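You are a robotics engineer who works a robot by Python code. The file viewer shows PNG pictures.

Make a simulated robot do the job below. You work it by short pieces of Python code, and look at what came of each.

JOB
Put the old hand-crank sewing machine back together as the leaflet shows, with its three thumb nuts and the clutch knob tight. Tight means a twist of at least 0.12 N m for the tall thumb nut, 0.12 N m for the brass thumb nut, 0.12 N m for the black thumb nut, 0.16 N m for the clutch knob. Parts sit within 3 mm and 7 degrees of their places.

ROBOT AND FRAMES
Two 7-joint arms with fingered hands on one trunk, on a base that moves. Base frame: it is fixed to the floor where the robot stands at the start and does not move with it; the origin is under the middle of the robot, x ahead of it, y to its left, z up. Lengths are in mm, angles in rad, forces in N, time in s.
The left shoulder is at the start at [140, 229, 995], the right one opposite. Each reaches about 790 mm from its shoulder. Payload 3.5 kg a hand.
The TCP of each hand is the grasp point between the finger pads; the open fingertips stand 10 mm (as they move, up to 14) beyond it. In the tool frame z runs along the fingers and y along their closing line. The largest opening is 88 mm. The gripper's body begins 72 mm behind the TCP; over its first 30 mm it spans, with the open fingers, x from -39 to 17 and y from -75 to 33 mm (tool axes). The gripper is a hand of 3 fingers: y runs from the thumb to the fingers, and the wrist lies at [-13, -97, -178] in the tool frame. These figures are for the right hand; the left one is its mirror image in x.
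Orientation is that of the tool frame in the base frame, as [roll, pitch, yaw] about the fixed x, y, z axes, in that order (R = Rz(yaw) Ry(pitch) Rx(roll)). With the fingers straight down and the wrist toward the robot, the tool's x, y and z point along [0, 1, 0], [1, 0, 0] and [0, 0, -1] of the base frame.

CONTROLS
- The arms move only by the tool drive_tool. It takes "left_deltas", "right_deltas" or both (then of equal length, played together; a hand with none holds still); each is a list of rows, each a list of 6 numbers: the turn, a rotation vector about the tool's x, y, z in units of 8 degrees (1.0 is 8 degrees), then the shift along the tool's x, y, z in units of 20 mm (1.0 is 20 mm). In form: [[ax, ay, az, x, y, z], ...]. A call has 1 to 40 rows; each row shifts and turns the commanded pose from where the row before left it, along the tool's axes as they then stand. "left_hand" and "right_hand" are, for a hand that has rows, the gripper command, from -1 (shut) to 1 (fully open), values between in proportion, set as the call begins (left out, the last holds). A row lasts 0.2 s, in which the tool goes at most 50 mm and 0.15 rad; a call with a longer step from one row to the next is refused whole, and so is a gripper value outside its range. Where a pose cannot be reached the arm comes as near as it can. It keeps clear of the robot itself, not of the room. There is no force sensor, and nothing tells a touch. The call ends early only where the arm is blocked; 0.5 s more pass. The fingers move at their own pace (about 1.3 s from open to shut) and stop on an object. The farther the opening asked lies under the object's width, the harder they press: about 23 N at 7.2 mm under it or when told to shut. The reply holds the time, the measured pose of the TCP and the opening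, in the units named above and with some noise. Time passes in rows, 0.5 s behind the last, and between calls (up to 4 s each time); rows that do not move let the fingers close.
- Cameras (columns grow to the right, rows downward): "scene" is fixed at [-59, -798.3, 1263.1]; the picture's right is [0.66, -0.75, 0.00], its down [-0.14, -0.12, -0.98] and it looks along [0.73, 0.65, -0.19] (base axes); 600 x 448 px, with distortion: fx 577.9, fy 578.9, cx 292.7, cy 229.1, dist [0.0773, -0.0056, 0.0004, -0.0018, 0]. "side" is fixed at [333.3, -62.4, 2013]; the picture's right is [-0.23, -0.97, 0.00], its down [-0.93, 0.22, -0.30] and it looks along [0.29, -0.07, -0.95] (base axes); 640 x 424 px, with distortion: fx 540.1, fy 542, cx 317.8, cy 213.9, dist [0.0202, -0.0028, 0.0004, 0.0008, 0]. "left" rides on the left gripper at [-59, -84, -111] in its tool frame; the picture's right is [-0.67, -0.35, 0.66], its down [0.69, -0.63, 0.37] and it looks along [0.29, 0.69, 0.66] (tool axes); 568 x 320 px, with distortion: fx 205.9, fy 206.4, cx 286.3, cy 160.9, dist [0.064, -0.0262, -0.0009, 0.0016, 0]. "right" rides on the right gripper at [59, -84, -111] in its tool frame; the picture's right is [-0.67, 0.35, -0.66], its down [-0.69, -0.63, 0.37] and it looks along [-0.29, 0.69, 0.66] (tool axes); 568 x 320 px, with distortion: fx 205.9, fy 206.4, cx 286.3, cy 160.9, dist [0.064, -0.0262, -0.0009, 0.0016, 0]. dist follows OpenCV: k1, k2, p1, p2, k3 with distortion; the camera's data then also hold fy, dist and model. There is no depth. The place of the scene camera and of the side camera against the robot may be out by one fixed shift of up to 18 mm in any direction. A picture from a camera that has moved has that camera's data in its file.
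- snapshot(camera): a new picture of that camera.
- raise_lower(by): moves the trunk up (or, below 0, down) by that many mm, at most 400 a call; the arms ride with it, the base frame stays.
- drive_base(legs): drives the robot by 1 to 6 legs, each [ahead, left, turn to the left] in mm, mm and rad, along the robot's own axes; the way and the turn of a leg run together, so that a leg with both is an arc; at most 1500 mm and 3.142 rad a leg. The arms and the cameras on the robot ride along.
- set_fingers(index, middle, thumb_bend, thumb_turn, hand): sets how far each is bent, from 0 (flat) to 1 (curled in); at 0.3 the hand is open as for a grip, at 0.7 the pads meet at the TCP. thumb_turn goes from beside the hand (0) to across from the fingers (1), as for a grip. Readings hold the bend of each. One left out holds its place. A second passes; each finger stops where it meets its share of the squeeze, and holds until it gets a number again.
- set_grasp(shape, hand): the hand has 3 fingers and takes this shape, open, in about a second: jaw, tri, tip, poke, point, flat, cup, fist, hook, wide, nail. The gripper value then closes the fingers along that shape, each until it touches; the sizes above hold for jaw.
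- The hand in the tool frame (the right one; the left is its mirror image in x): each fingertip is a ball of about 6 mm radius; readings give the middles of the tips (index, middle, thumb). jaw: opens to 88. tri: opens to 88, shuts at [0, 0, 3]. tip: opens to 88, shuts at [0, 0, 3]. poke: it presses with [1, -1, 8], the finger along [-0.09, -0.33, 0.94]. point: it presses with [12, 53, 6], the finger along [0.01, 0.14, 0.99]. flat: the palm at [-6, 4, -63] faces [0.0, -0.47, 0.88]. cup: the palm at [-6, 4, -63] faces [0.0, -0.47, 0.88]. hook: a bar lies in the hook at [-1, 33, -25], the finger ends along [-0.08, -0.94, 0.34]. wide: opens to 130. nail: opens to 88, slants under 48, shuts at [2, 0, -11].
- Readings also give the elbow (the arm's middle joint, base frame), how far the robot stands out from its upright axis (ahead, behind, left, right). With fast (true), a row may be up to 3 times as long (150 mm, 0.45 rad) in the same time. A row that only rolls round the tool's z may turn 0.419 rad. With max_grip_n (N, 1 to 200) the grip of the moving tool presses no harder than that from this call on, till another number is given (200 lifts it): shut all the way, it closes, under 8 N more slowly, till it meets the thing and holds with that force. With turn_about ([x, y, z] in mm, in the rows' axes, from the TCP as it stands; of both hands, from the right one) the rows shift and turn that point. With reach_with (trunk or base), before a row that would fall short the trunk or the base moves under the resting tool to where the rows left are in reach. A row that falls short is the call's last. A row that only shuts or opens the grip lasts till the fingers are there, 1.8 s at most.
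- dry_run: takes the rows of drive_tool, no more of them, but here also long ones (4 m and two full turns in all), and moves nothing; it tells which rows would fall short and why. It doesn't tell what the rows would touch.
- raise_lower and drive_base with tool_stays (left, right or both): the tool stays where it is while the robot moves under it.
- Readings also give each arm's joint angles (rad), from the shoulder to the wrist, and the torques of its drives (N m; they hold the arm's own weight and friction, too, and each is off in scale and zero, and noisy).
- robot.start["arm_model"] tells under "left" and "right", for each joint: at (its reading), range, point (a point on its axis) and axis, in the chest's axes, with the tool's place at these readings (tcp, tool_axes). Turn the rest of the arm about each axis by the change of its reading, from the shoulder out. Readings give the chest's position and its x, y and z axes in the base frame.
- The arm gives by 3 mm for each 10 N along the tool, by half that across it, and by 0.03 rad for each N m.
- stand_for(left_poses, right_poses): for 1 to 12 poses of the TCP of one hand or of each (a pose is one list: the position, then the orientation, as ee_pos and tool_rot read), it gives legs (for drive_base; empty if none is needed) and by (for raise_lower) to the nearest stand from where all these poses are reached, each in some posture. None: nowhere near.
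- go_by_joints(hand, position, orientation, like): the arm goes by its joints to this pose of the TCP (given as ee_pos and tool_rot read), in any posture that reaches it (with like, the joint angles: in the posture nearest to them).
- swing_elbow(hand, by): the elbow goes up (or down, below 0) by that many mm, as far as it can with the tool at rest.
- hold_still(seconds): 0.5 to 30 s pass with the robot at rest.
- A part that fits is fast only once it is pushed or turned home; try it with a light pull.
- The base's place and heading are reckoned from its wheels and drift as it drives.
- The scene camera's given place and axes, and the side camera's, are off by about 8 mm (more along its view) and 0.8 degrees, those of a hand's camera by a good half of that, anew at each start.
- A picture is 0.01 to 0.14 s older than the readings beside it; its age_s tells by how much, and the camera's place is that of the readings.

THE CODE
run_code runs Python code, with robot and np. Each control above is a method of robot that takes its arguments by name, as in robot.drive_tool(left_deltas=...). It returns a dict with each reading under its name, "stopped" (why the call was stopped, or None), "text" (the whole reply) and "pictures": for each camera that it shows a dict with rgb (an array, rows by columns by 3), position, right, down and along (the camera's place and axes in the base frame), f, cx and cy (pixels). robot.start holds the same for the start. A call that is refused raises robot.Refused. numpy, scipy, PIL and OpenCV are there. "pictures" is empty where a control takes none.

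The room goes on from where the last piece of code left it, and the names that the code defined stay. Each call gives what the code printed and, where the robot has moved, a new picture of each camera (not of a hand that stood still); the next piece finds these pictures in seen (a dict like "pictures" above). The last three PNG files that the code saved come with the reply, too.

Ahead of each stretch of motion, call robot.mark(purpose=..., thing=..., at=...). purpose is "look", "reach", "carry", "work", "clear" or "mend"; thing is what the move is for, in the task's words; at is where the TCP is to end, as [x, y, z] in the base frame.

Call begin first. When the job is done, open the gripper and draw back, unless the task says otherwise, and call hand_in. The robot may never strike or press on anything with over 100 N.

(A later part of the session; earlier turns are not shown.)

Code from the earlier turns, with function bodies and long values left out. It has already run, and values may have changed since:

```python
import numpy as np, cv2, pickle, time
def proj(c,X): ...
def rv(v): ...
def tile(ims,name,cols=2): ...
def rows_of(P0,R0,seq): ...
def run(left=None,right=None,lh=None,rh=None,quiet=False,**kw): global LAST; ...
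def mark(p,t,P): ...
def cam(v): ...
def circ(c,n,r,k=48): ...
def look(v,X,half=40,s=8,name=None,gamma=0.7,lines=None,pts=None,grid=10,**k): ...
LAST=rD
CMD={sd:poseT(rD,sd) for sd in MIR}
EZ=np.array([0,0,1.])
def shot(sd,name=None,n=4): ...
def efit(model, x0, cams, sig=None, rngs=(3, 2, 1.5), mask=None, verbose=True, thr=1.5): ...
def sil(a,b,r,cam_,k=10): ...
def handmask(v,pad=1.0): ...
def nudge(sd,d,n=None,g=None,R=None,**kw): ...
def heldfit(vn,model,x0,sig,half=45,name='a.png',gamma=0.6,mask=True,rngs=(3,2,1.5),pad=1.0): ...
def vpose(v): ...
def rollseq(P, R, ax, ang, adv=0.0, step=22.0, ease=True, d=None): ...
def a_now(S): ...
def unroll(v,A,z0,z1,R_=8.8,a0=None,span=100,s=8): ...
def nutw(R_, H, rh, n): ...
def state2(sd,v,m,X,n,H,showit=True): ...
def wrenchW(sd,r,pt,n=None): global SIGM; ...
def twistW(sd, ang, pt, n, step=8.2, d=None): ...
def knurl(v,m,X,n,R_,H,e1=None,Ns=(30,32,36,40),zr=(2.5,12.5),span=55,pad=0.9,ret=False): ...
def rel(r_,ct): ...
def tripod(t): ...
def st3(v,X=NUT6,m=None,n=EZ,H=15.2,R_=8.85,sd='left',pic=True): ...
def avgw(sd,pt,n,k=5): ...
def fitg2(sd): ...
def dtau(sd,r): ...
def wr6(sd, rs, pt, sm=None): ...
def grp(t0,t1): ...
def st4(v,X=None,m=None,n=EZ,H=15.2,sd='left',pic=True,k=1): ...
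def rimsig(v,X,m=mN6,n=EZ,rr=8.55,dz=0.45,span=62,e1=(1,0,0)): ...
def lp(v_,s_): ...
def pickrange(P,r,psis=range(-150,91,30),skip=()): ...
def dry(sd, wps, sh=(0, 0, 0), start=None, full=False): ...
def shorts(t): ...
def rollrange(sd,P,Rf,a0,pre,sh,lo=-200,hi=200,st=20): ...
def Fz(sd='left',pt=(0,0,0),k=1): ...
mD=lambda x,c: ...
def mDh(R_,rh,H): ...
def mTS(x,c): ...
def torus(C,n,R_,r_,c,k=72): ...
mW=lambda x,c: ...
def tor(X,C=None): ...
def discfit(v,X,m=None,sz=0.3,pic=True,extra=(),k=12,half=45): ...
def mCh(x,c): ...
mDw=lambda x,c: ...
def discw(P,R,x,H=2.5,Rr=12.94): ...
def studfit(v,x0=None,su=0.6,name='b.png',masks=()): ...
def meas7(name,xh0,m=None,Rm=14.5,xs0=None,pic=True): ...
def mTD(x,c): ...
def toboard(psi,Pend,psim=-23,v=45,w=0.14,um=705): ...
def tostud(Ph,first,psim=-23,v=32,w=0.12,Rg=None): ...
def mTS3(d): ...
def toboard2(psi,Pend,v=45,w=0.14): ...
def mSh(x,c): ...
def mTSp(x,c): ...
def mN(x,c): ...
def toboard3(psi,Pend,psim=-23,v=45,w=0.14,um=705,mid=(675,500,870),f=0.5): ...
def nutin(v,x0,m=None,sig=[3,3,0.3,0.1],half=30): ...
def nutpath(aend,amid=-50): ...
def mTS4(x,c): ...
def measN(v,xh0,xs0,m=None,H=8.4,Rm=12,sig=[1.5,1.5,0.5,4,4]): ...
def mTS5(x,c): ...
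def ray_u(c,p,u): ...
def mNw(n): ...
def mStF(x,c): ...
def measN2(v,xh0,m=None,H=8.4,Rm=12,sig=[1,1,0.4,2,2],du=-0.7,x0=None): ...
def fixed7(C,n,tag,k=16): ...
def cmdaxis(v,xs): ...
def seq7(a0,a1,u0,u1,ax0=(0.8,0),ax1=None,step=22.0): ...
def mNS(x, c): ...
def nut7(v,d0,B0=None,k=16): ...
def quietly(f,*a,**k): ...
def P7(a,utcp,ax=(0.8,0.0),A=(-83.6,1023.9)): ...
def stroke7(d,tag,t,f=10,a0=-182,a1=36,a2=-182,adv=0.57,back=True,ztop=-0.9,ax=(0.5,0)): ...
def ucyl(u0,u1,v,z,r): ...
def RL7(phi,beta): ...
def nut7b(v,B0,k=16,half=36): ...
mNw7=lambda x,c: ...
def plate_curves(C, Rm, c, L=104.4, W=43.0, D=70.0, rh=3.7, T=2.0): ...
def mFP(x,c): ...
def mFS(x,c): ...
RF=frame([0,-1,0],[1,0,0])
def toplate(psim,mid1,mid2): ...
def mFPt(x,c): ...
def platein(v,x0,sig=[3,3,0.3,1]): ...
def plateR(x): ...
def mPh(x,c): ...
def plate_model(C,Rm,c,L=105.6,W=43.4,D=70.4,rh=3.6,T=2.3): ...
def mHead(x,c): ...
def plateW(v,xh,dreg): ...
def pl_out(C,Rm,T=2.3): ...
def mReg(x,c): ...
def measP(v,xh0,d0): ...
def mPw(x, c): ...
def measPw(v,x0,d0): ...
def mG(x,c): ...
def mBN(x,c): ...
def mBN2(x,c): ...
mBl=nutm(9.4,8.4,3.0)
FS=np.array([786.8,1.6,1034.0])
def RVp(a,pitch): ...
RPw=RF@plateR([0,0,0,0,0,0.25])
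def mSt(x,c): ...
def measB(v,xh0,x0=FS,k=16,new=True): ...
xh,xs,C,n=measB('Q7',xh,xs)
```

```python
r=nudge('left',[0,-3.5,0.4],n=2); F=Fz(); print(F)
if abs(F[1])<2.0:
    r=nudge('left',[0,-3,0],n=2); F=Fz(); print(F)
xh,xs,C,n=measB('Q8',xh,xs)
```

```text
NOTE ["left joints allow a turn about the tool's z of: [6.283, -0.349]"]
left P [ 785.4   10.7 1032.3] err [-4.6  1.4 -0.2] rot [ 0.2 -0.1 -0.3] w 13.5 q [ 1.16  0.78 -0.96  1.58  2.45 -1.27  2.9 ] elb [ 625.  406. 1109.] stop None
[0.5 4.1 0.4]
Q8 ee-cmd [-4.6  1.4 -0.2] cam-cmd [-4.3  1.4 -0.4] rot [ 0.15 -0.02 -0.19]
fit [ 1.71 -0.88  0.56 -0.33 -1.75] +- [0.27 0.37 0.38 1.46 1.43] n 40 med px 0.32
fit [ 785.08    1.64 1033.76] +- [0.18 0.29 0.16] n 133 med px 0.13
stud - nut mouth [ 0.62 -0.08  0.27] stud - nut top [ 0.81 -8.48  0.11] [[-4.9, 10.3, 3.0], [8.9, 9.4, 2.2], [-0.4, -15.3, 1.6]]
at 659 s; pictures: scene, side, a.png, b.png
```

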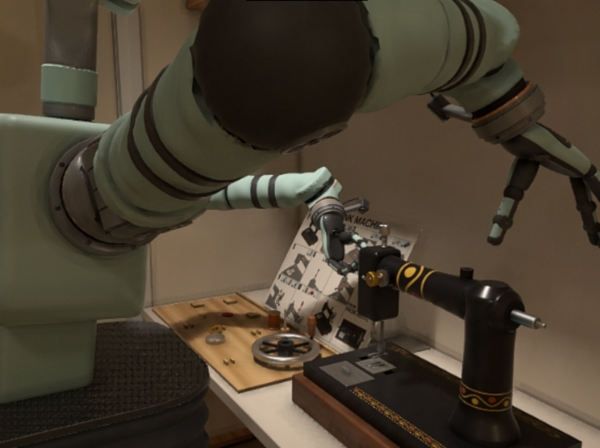

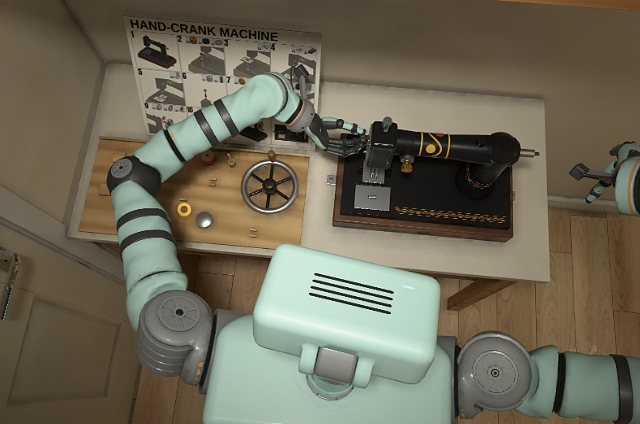

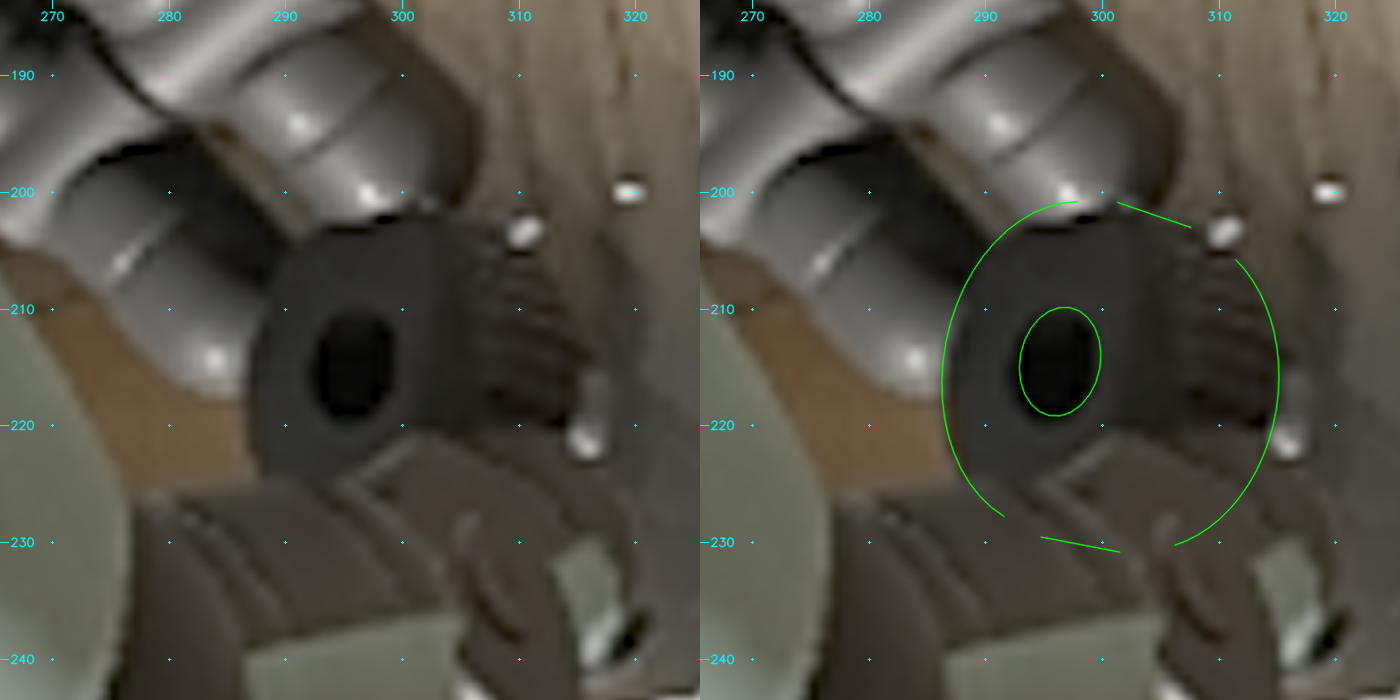

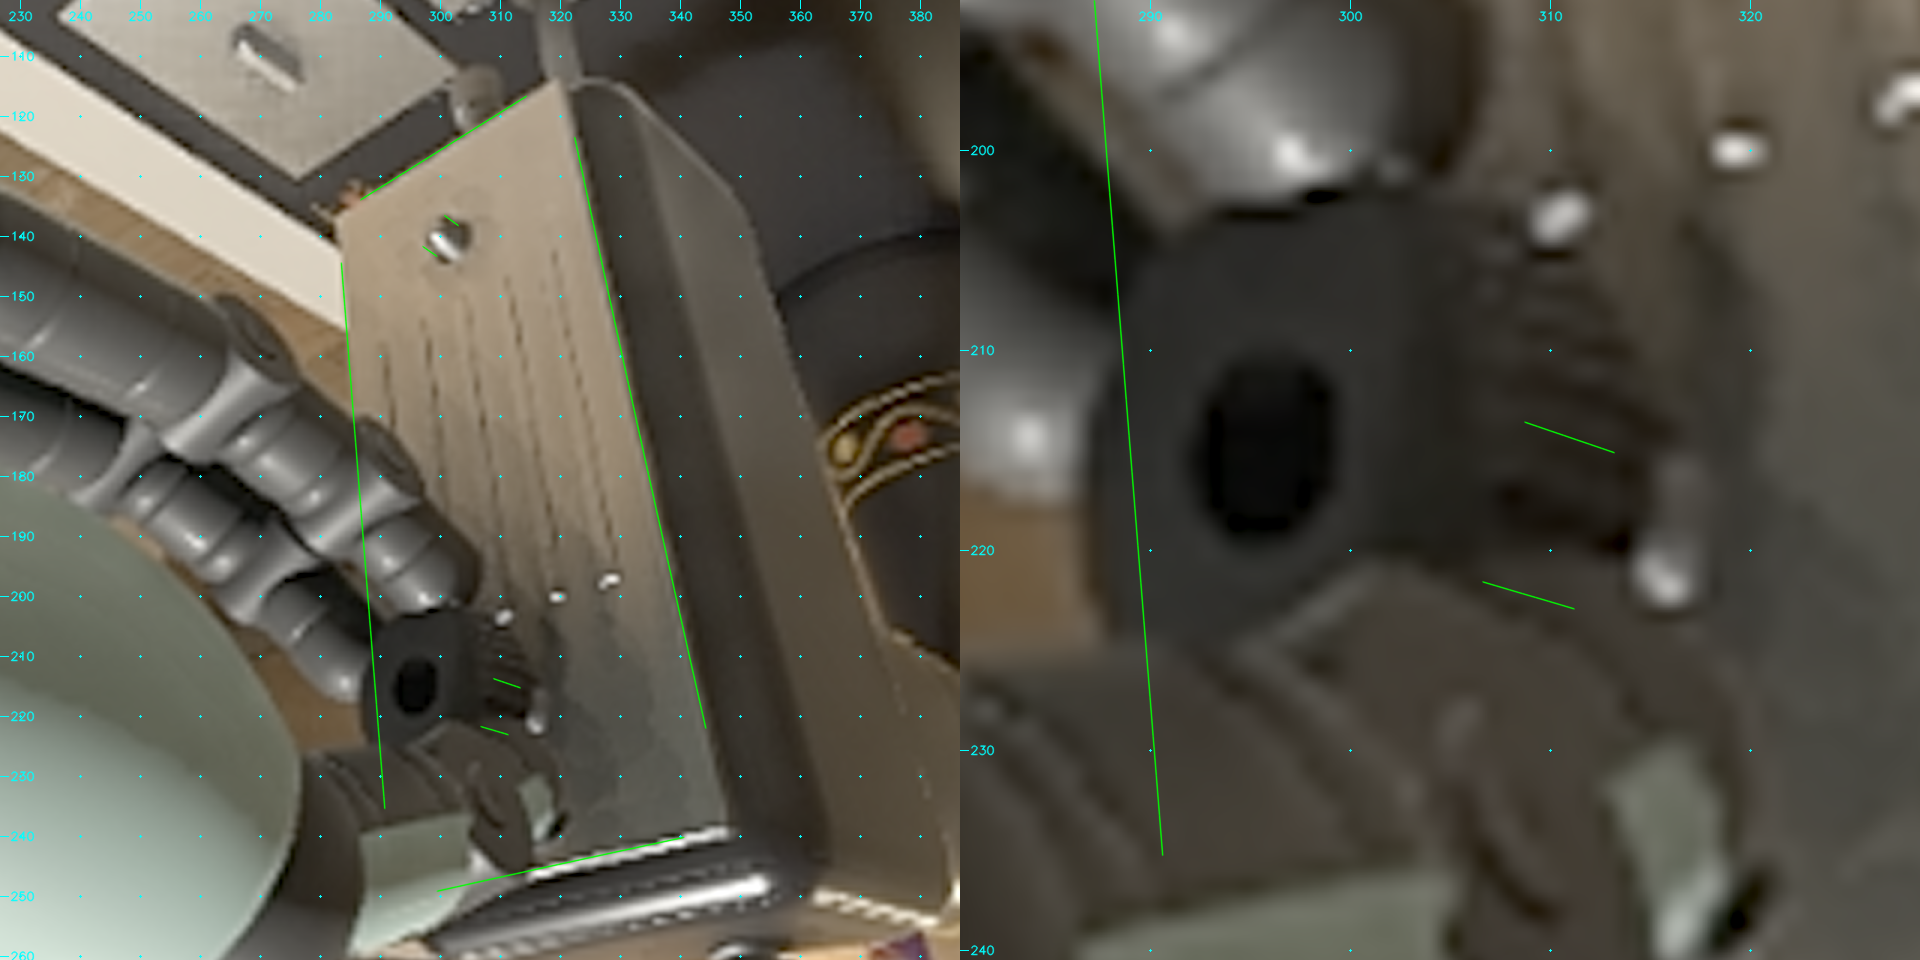

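```python
P,R=CMD['left']
r=run(left=[(P+[0.3,2.2,0],R),(P+[1.1,2.2,0.1],R),(P+[1.1,1.0,0.1],R),(P+[1.1,-0.5,0.1],R)]); F=Fz(); print(F)
xh,xs,C,n=measB('Q9',xh,xs)
```

```text
NOTE ["left joints allow a turn about the tool's z of: [6.283, -0.349]"]
left P [ 786.6    9.2 1032.2] err [-4.5  0.4 -0.4] rot [ 0.1 -0.2 -0.3] w 13.6 q [ 1.16  0.78 -0.96  1.57  2.45 -1.27  2.9 ] elb [ 626.  406. 1114.] stop None
[-0.9  6.4  1. ]
Q9 ee-cmd [-4.5  0.4 -0.4] cam-cmd [-4.3  1.8 -0.5] rot [ 0.05 -0.13 -0.24]
fit [ 2.41 -0.46  0.41 -0.52 -2.16] +- [0.27 0.37 0.38 1.45 1.42] n 38 med px 0.26
fit [ 785.39    1.33 1033.83] +- [0.17 0.28 0.17] n 131 med px 0.13
stud - nut mouth [0.54 0.21 0.59] stud - nut top [ 0.77 -8.18  0.39] [[-4.9, 10.3, 3.0], [8.9, 9.4, 2.2], [-0.4, -15.2, 2.3]]
at 660 s; pictures: scene, side, a.png, b.png
```

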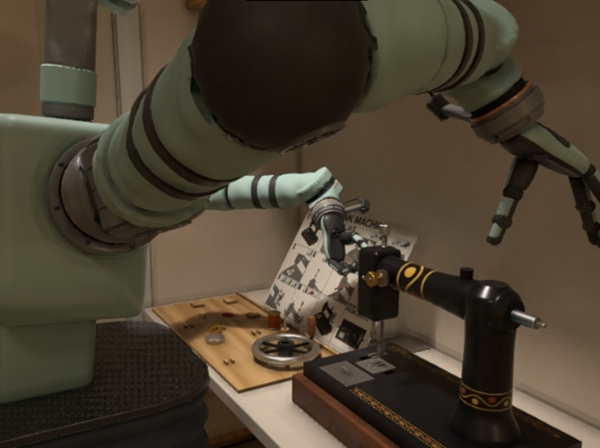

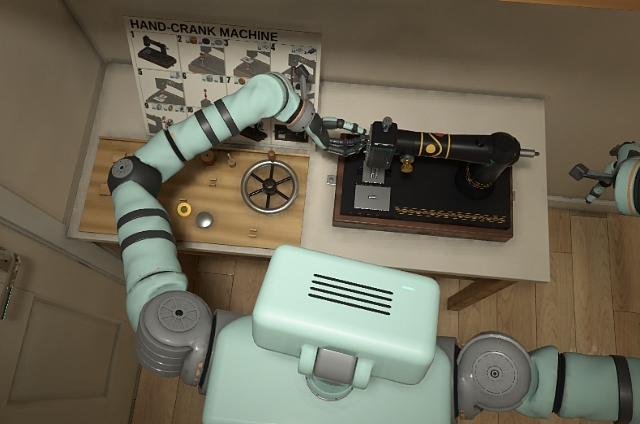

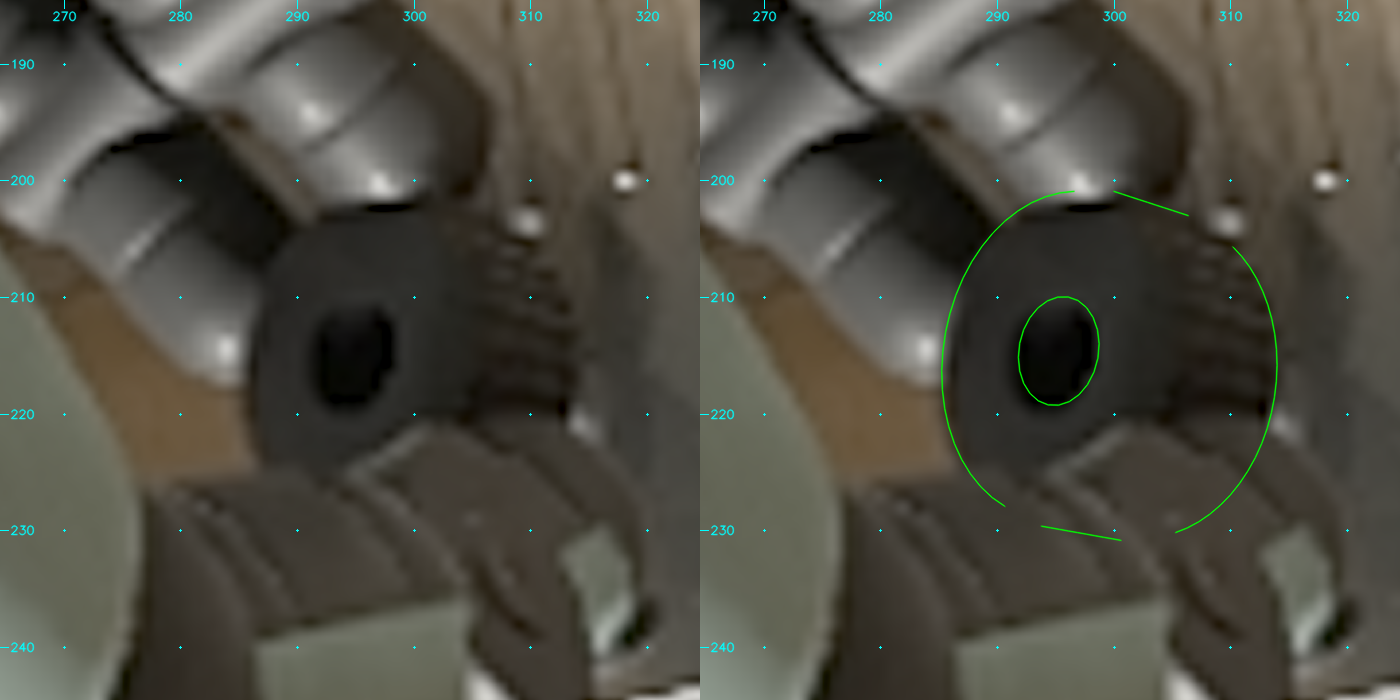

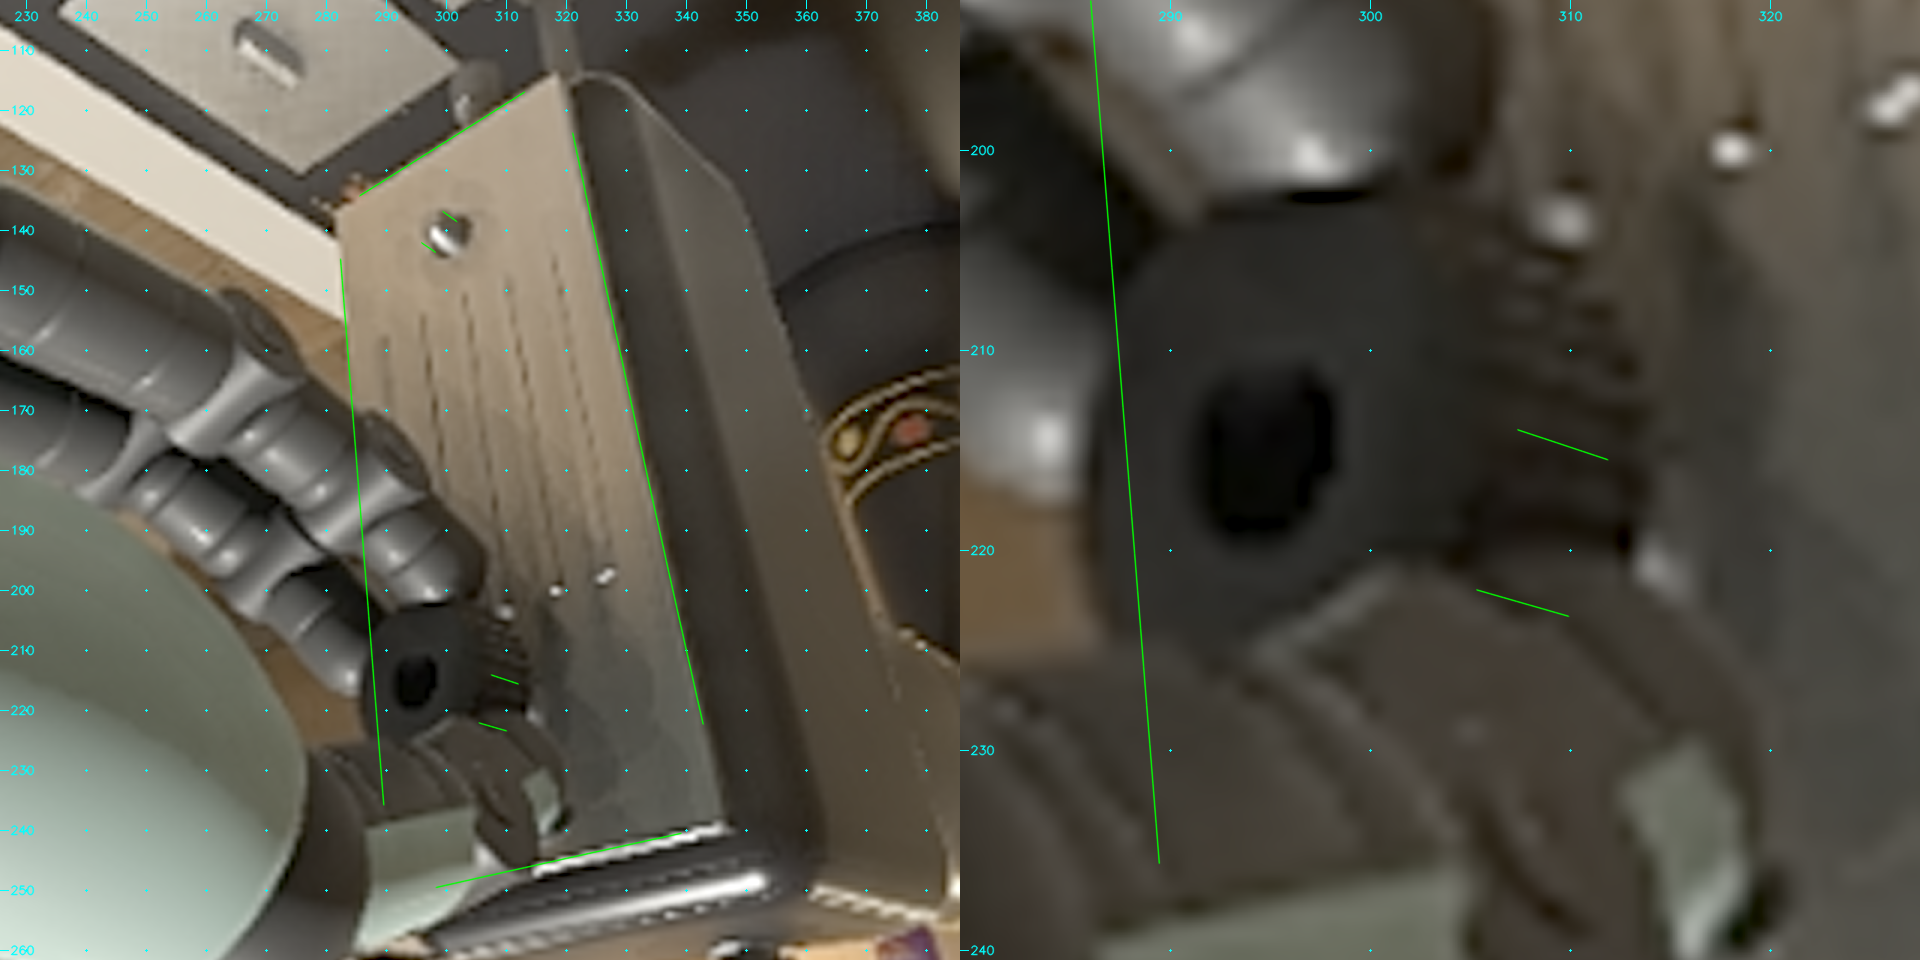

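```python
mark('mend','black thumb nut',CMD['left'][0])
r=nudge('left',[0,4.8,0.6],n=2); F=Fz(); print(F)
xh,xs,C,n=measB('Q10',xh,xs)
```

```text
NOTE ["left joints allow a turn about the tool's z of: [6.283, -0.349]"]
left P [ 786.4   11.6 1034. ] err [-4.7 -2.   0.8] rot [ 0.2 -0.2 -0.4] w 13.5 q [ 1.16  0.78 -0.95  1.58  2.46 -1.28  2.9 ] elb [ 622.  407. 1111.] stop None
[-0.1 -0.9 -0.4]
Q10 ee-cmd [-4.7 -2.   0.8] cam-cmd [-4.  -1.6  1.2] rot [ 0.23  0.01 -0.28]
fit [ 1.66 -1.27  0.53 -0.6  -2.14] +- [0.24 0.32 0.38 1.44 1.38] n 42 med px 0.24
fit [ 784.58    1.68 1034.68] +- [0.18 0.28 0.18] n 132 med px 0.12
stud - nut mouth [-1.26 -1.21 -1.09] stud - nut top [-1.05 -9.6  -1.32] [[-4.9, 10.3, 3.0], [8.9, 9.4, 2.2], [-0.4, -15.2, 2.3]]
at 661 s; pictures: scene, side, a.png, b.png
```

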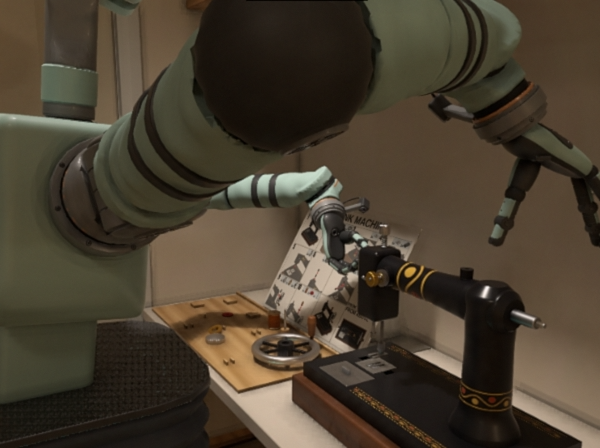

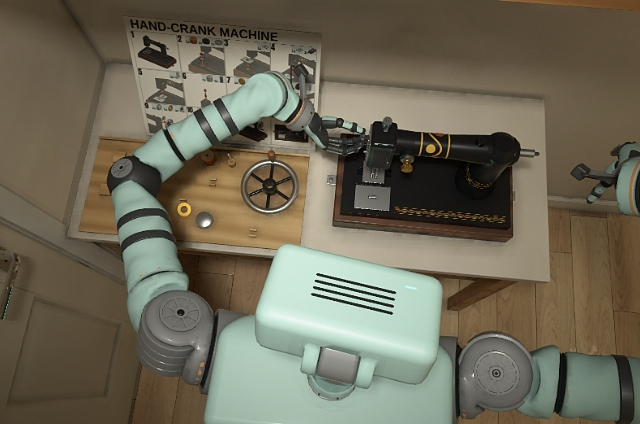

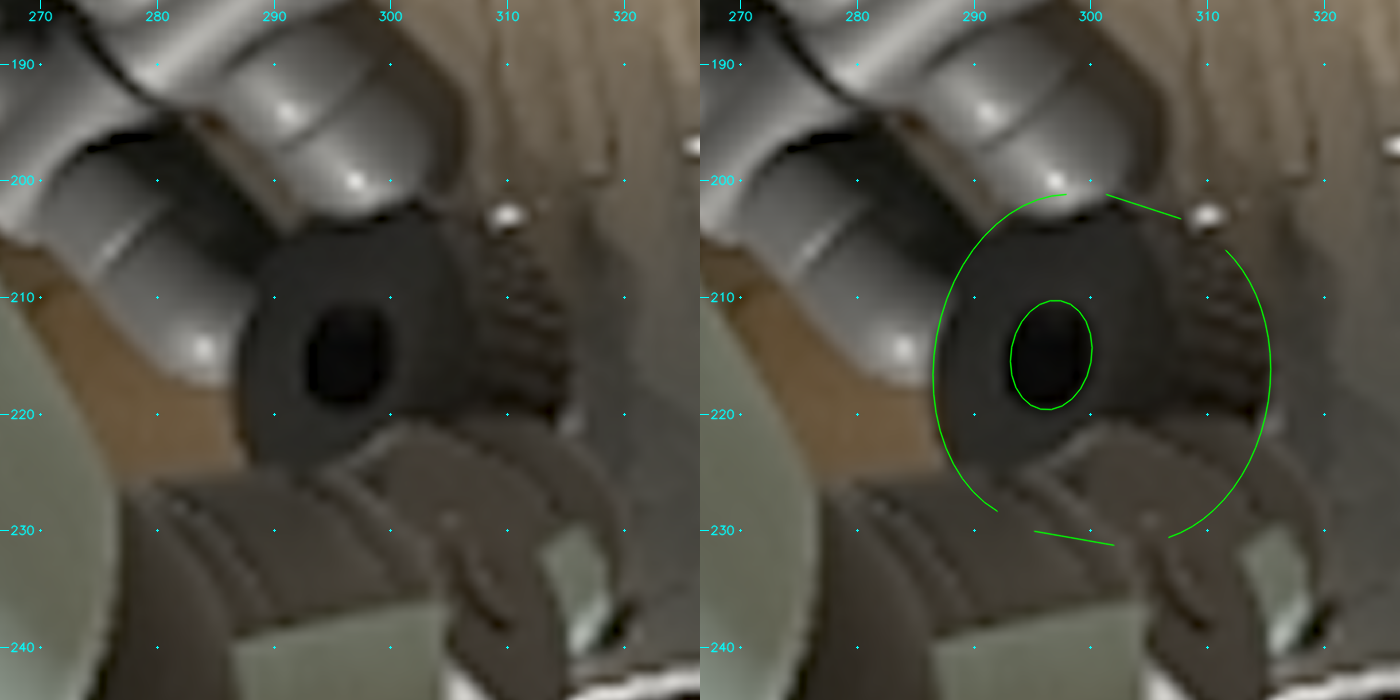

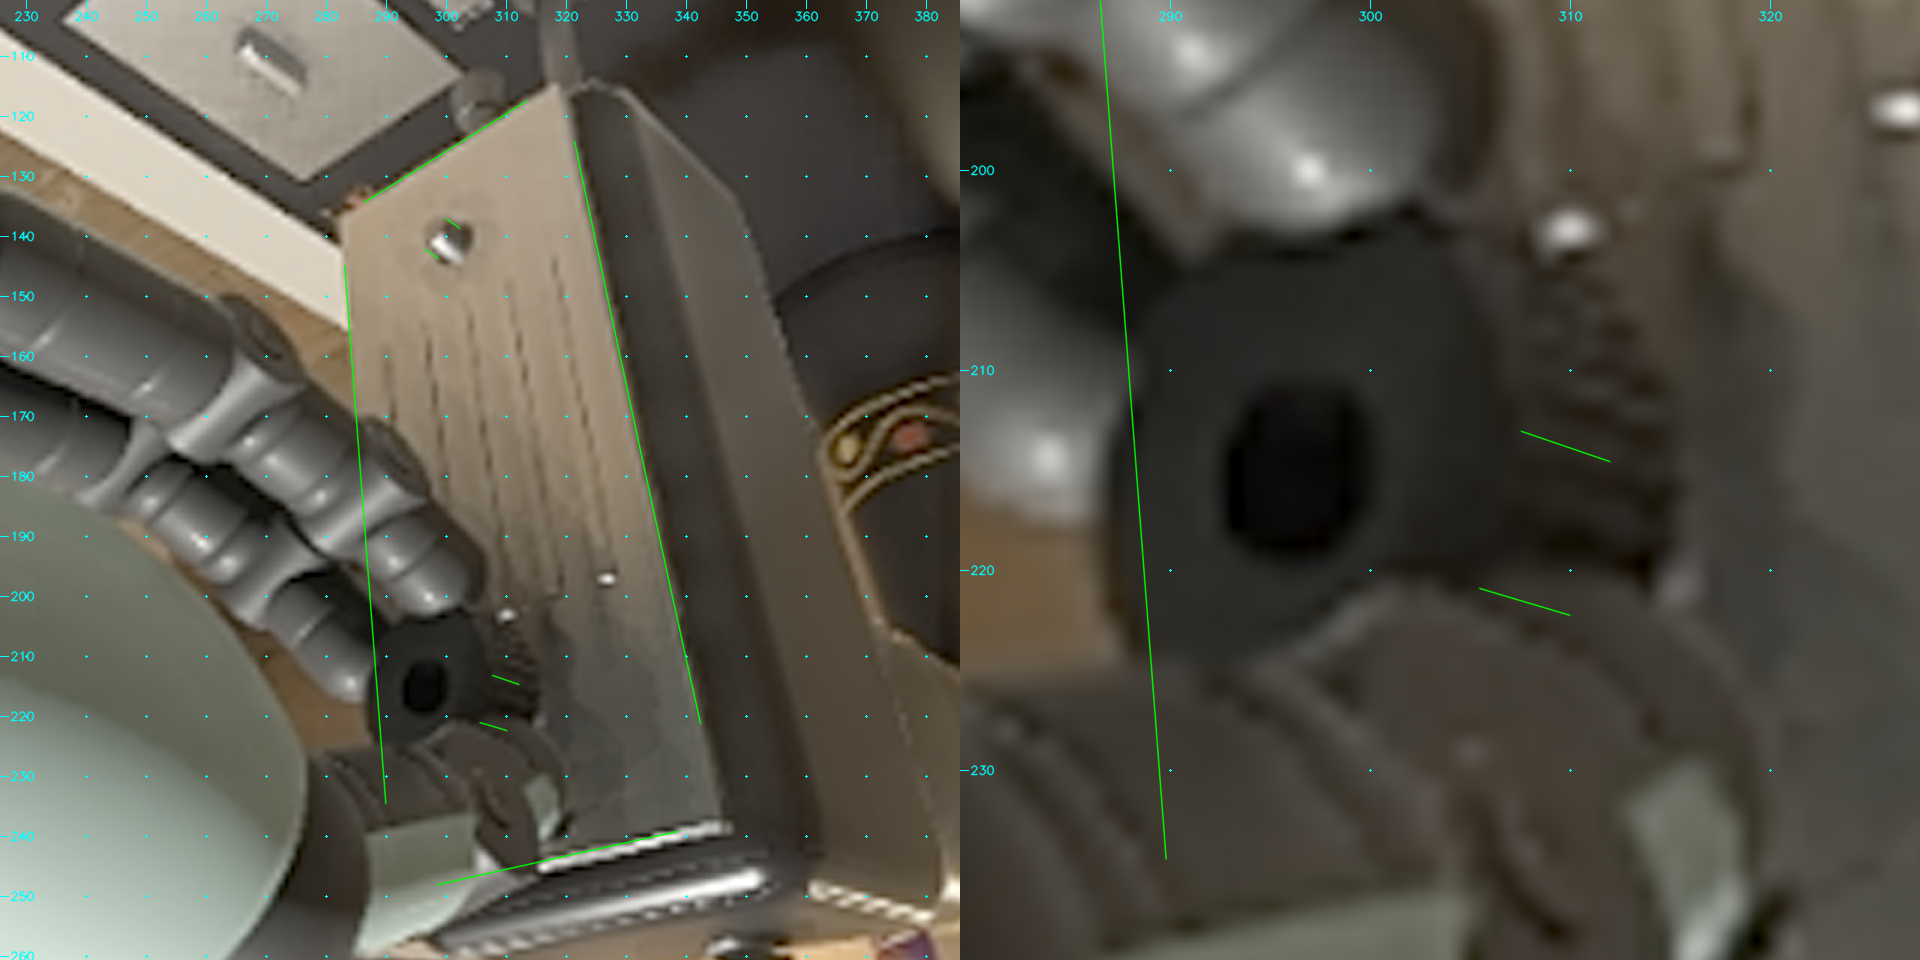

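```python
mark('carry','black thumb nut',CMD['left'][0]+[0,-8,0])
r=nudge('left',[-0.4,-4.0,0],n=2); F=Fz(); print(F)
xh,xs,C,n=measB('Q11',xh,xs)
```

```text
NOTE ["left joints allow a turn about the tool's z of: [6.283, -0.349]"]
left P [ 785.6    9.8 1032.5] err [-5.1  0.2 -0.7] rot [ 0.2 -0.2 -0.3] w 13.4 q [ 1.16  0.78 -0.96  1.58  2.45 -1.27  2.9 ] elb [ 625.  408. 1111.] stop None
[ 0.3  2.6 -0.2]
Q11 ee-cmd [-5.1  0.2 -0.7] cam-cmd [-4.3  1.  -0.4] rot [ 0.2  -0.08 -0.23]
fit [ 2.03 -0.91  0.41 -0.83 -2.7 ] +- [0.27 0.38 0.38 1.45 1.41] n 38 med px 0.28
fit [ 785.25    1.94 1034.37] +- [0.18 0.29 0.18] n 135 med px 0.15
stud - nut mouth [0.49 0.52 0.4 ] stud - nut top [ 0.78 -7.87  0.11] [[-4.9, 10.3, 3.0], [8.9, 9.4, 2.2], [-0.4, -15.2, 2.3]]
at 661 s; pictures: scene, side, a.png, b.png
```

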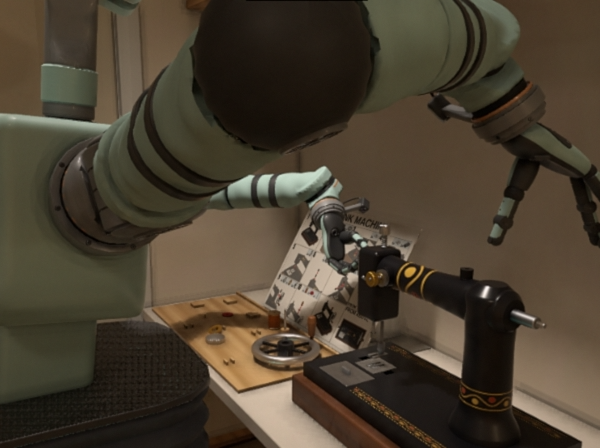

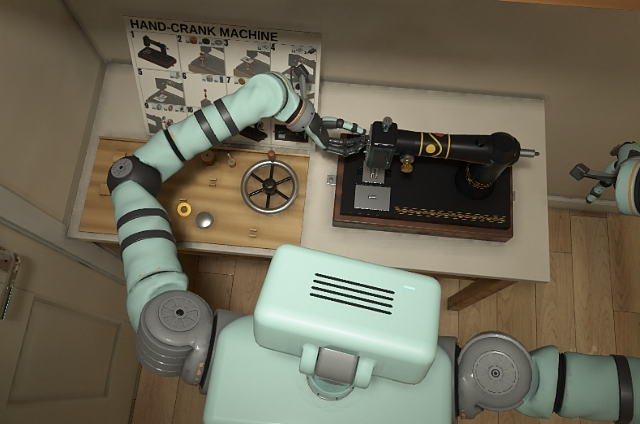

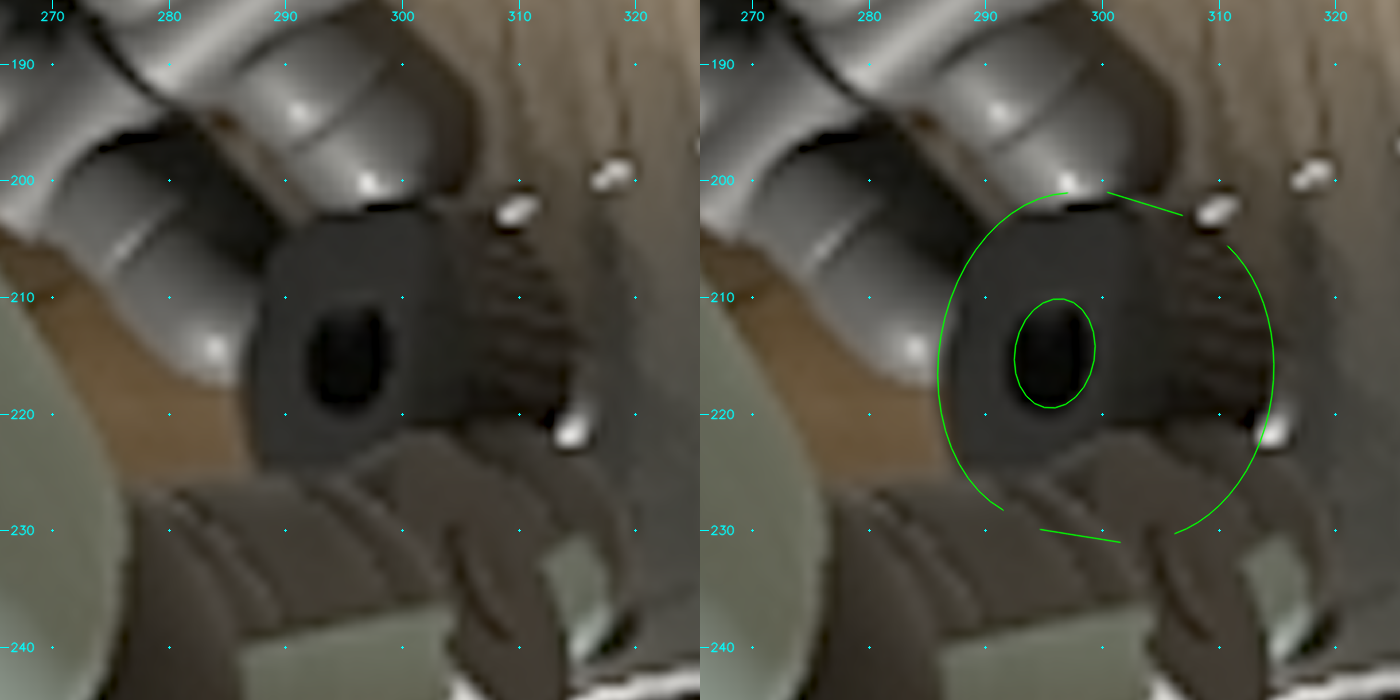

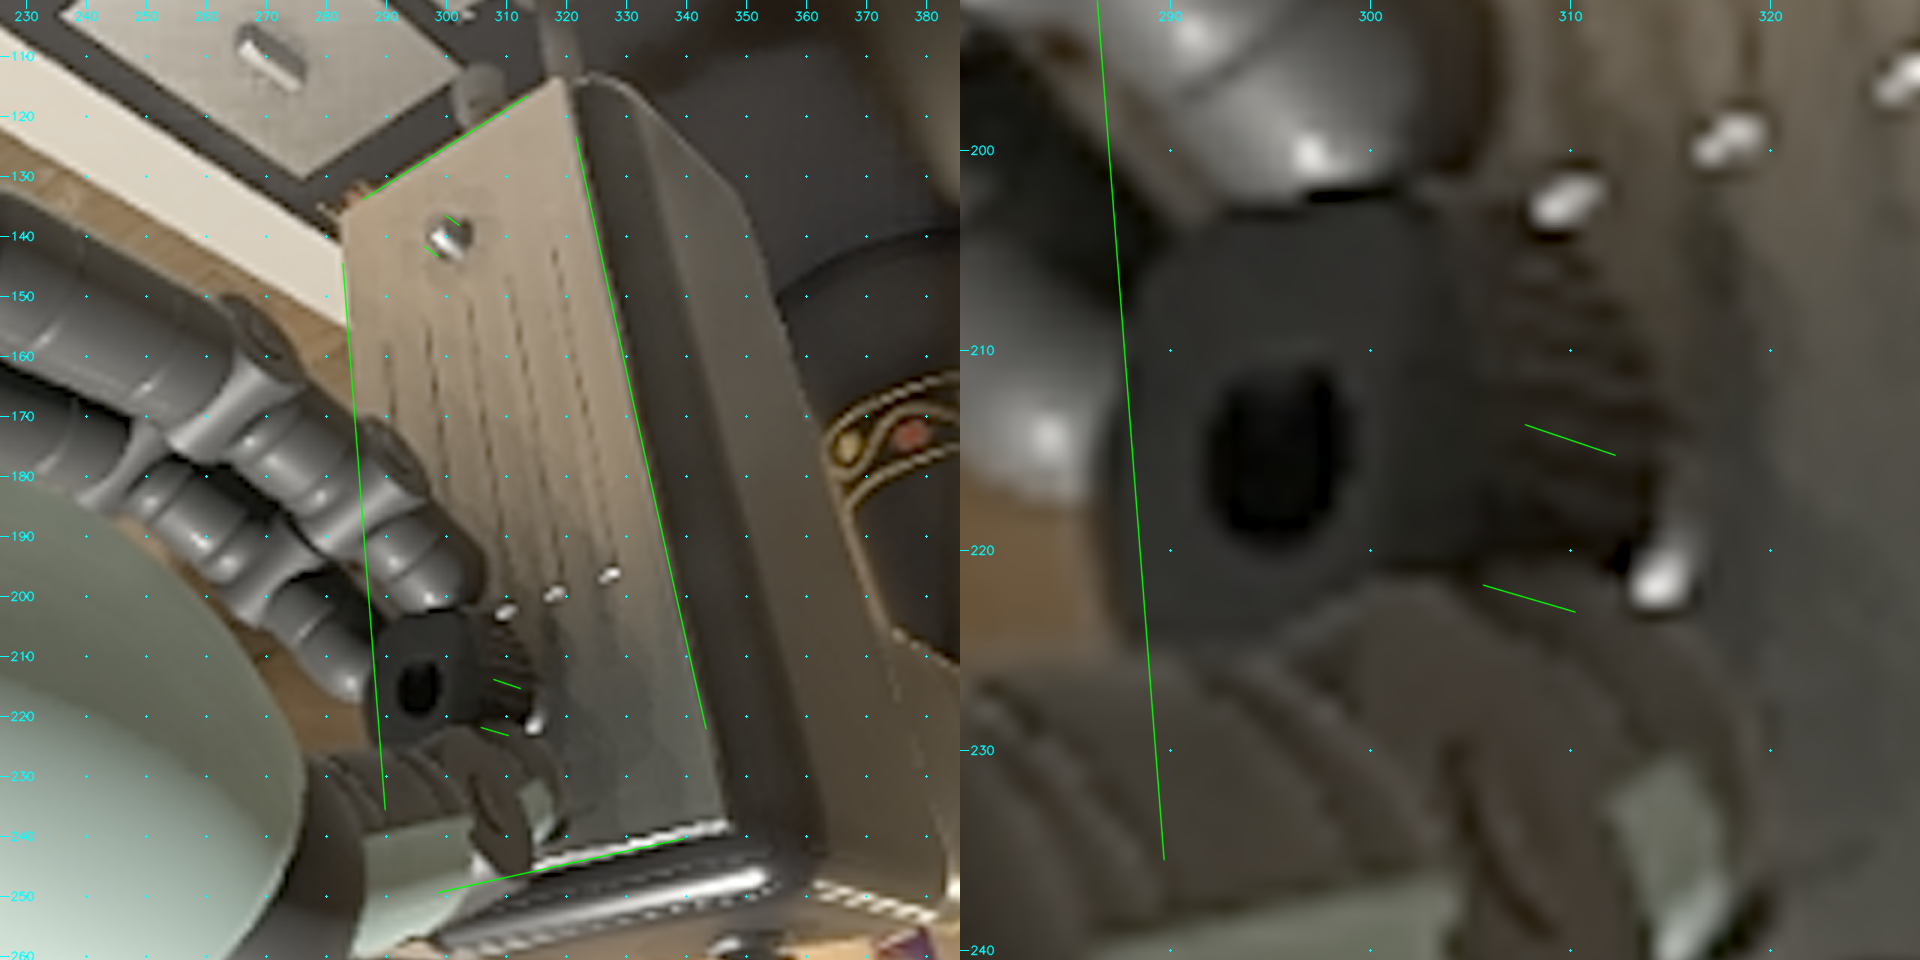

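```python
mark('work','black thumb nut',CMD['left'][0])
P,R=CMD['left']
s_=rollseq(P,R,(1.7,-1.2),100,adv=0.3,step=20,d=[0,0,-0.3])
print(robot.dry_run(left_deltas=rows_of(*CMD['left'],s_))['text'][:100])
r=run(left=s_); F=Fz(); print(F)
xh,xs,C,n=measB('Q12',xh,FS)
```

```text
every row is in reach
left fingertips at the last pose, as now bent (base frame): [[756.0, -256.0, 1
NOTE ["left joints allow a turn about the tool's z of: [6.283, -2.094]"]
left P [ 787.5    8.6 1036.1] err [-3.6 -0.7  0.1] rot [ 0.1 -0.  -0.1] w 13.2 q [ 0.66  0.69 -0.74  2.    0.64 -0.46  2.24] elb [538. 425. 995.] stop None
[ 1.5 -0.4 -0.6]
Q12 ee-cmd [-3.6 -0.7  0.1] cam-cmd [-4.2 -1.4 -0.1] rot [ 0.21 -0.02 -0.22]
fit [ 1.58 -0.8   0.4  -0.73 -2.42] +- [0.23 0.33 0.38 1.46 1.37] n 36 med px 0.13
fit [ 785.99    2.52 1034.45] +- [0.16 0.51 0.28] n 97 med px 0.14
stud - nut mouth [-0.24  3.05 -0.49] stud - nut top [-0.09 -5.34 -0.19] [[-4.9, 10.3, 3.0], [10.3, 10.6, 3.5], [-0.4, -15.2, 2.3]]
at 663 s; pictures: scene, left, side, a.png, b.png
```

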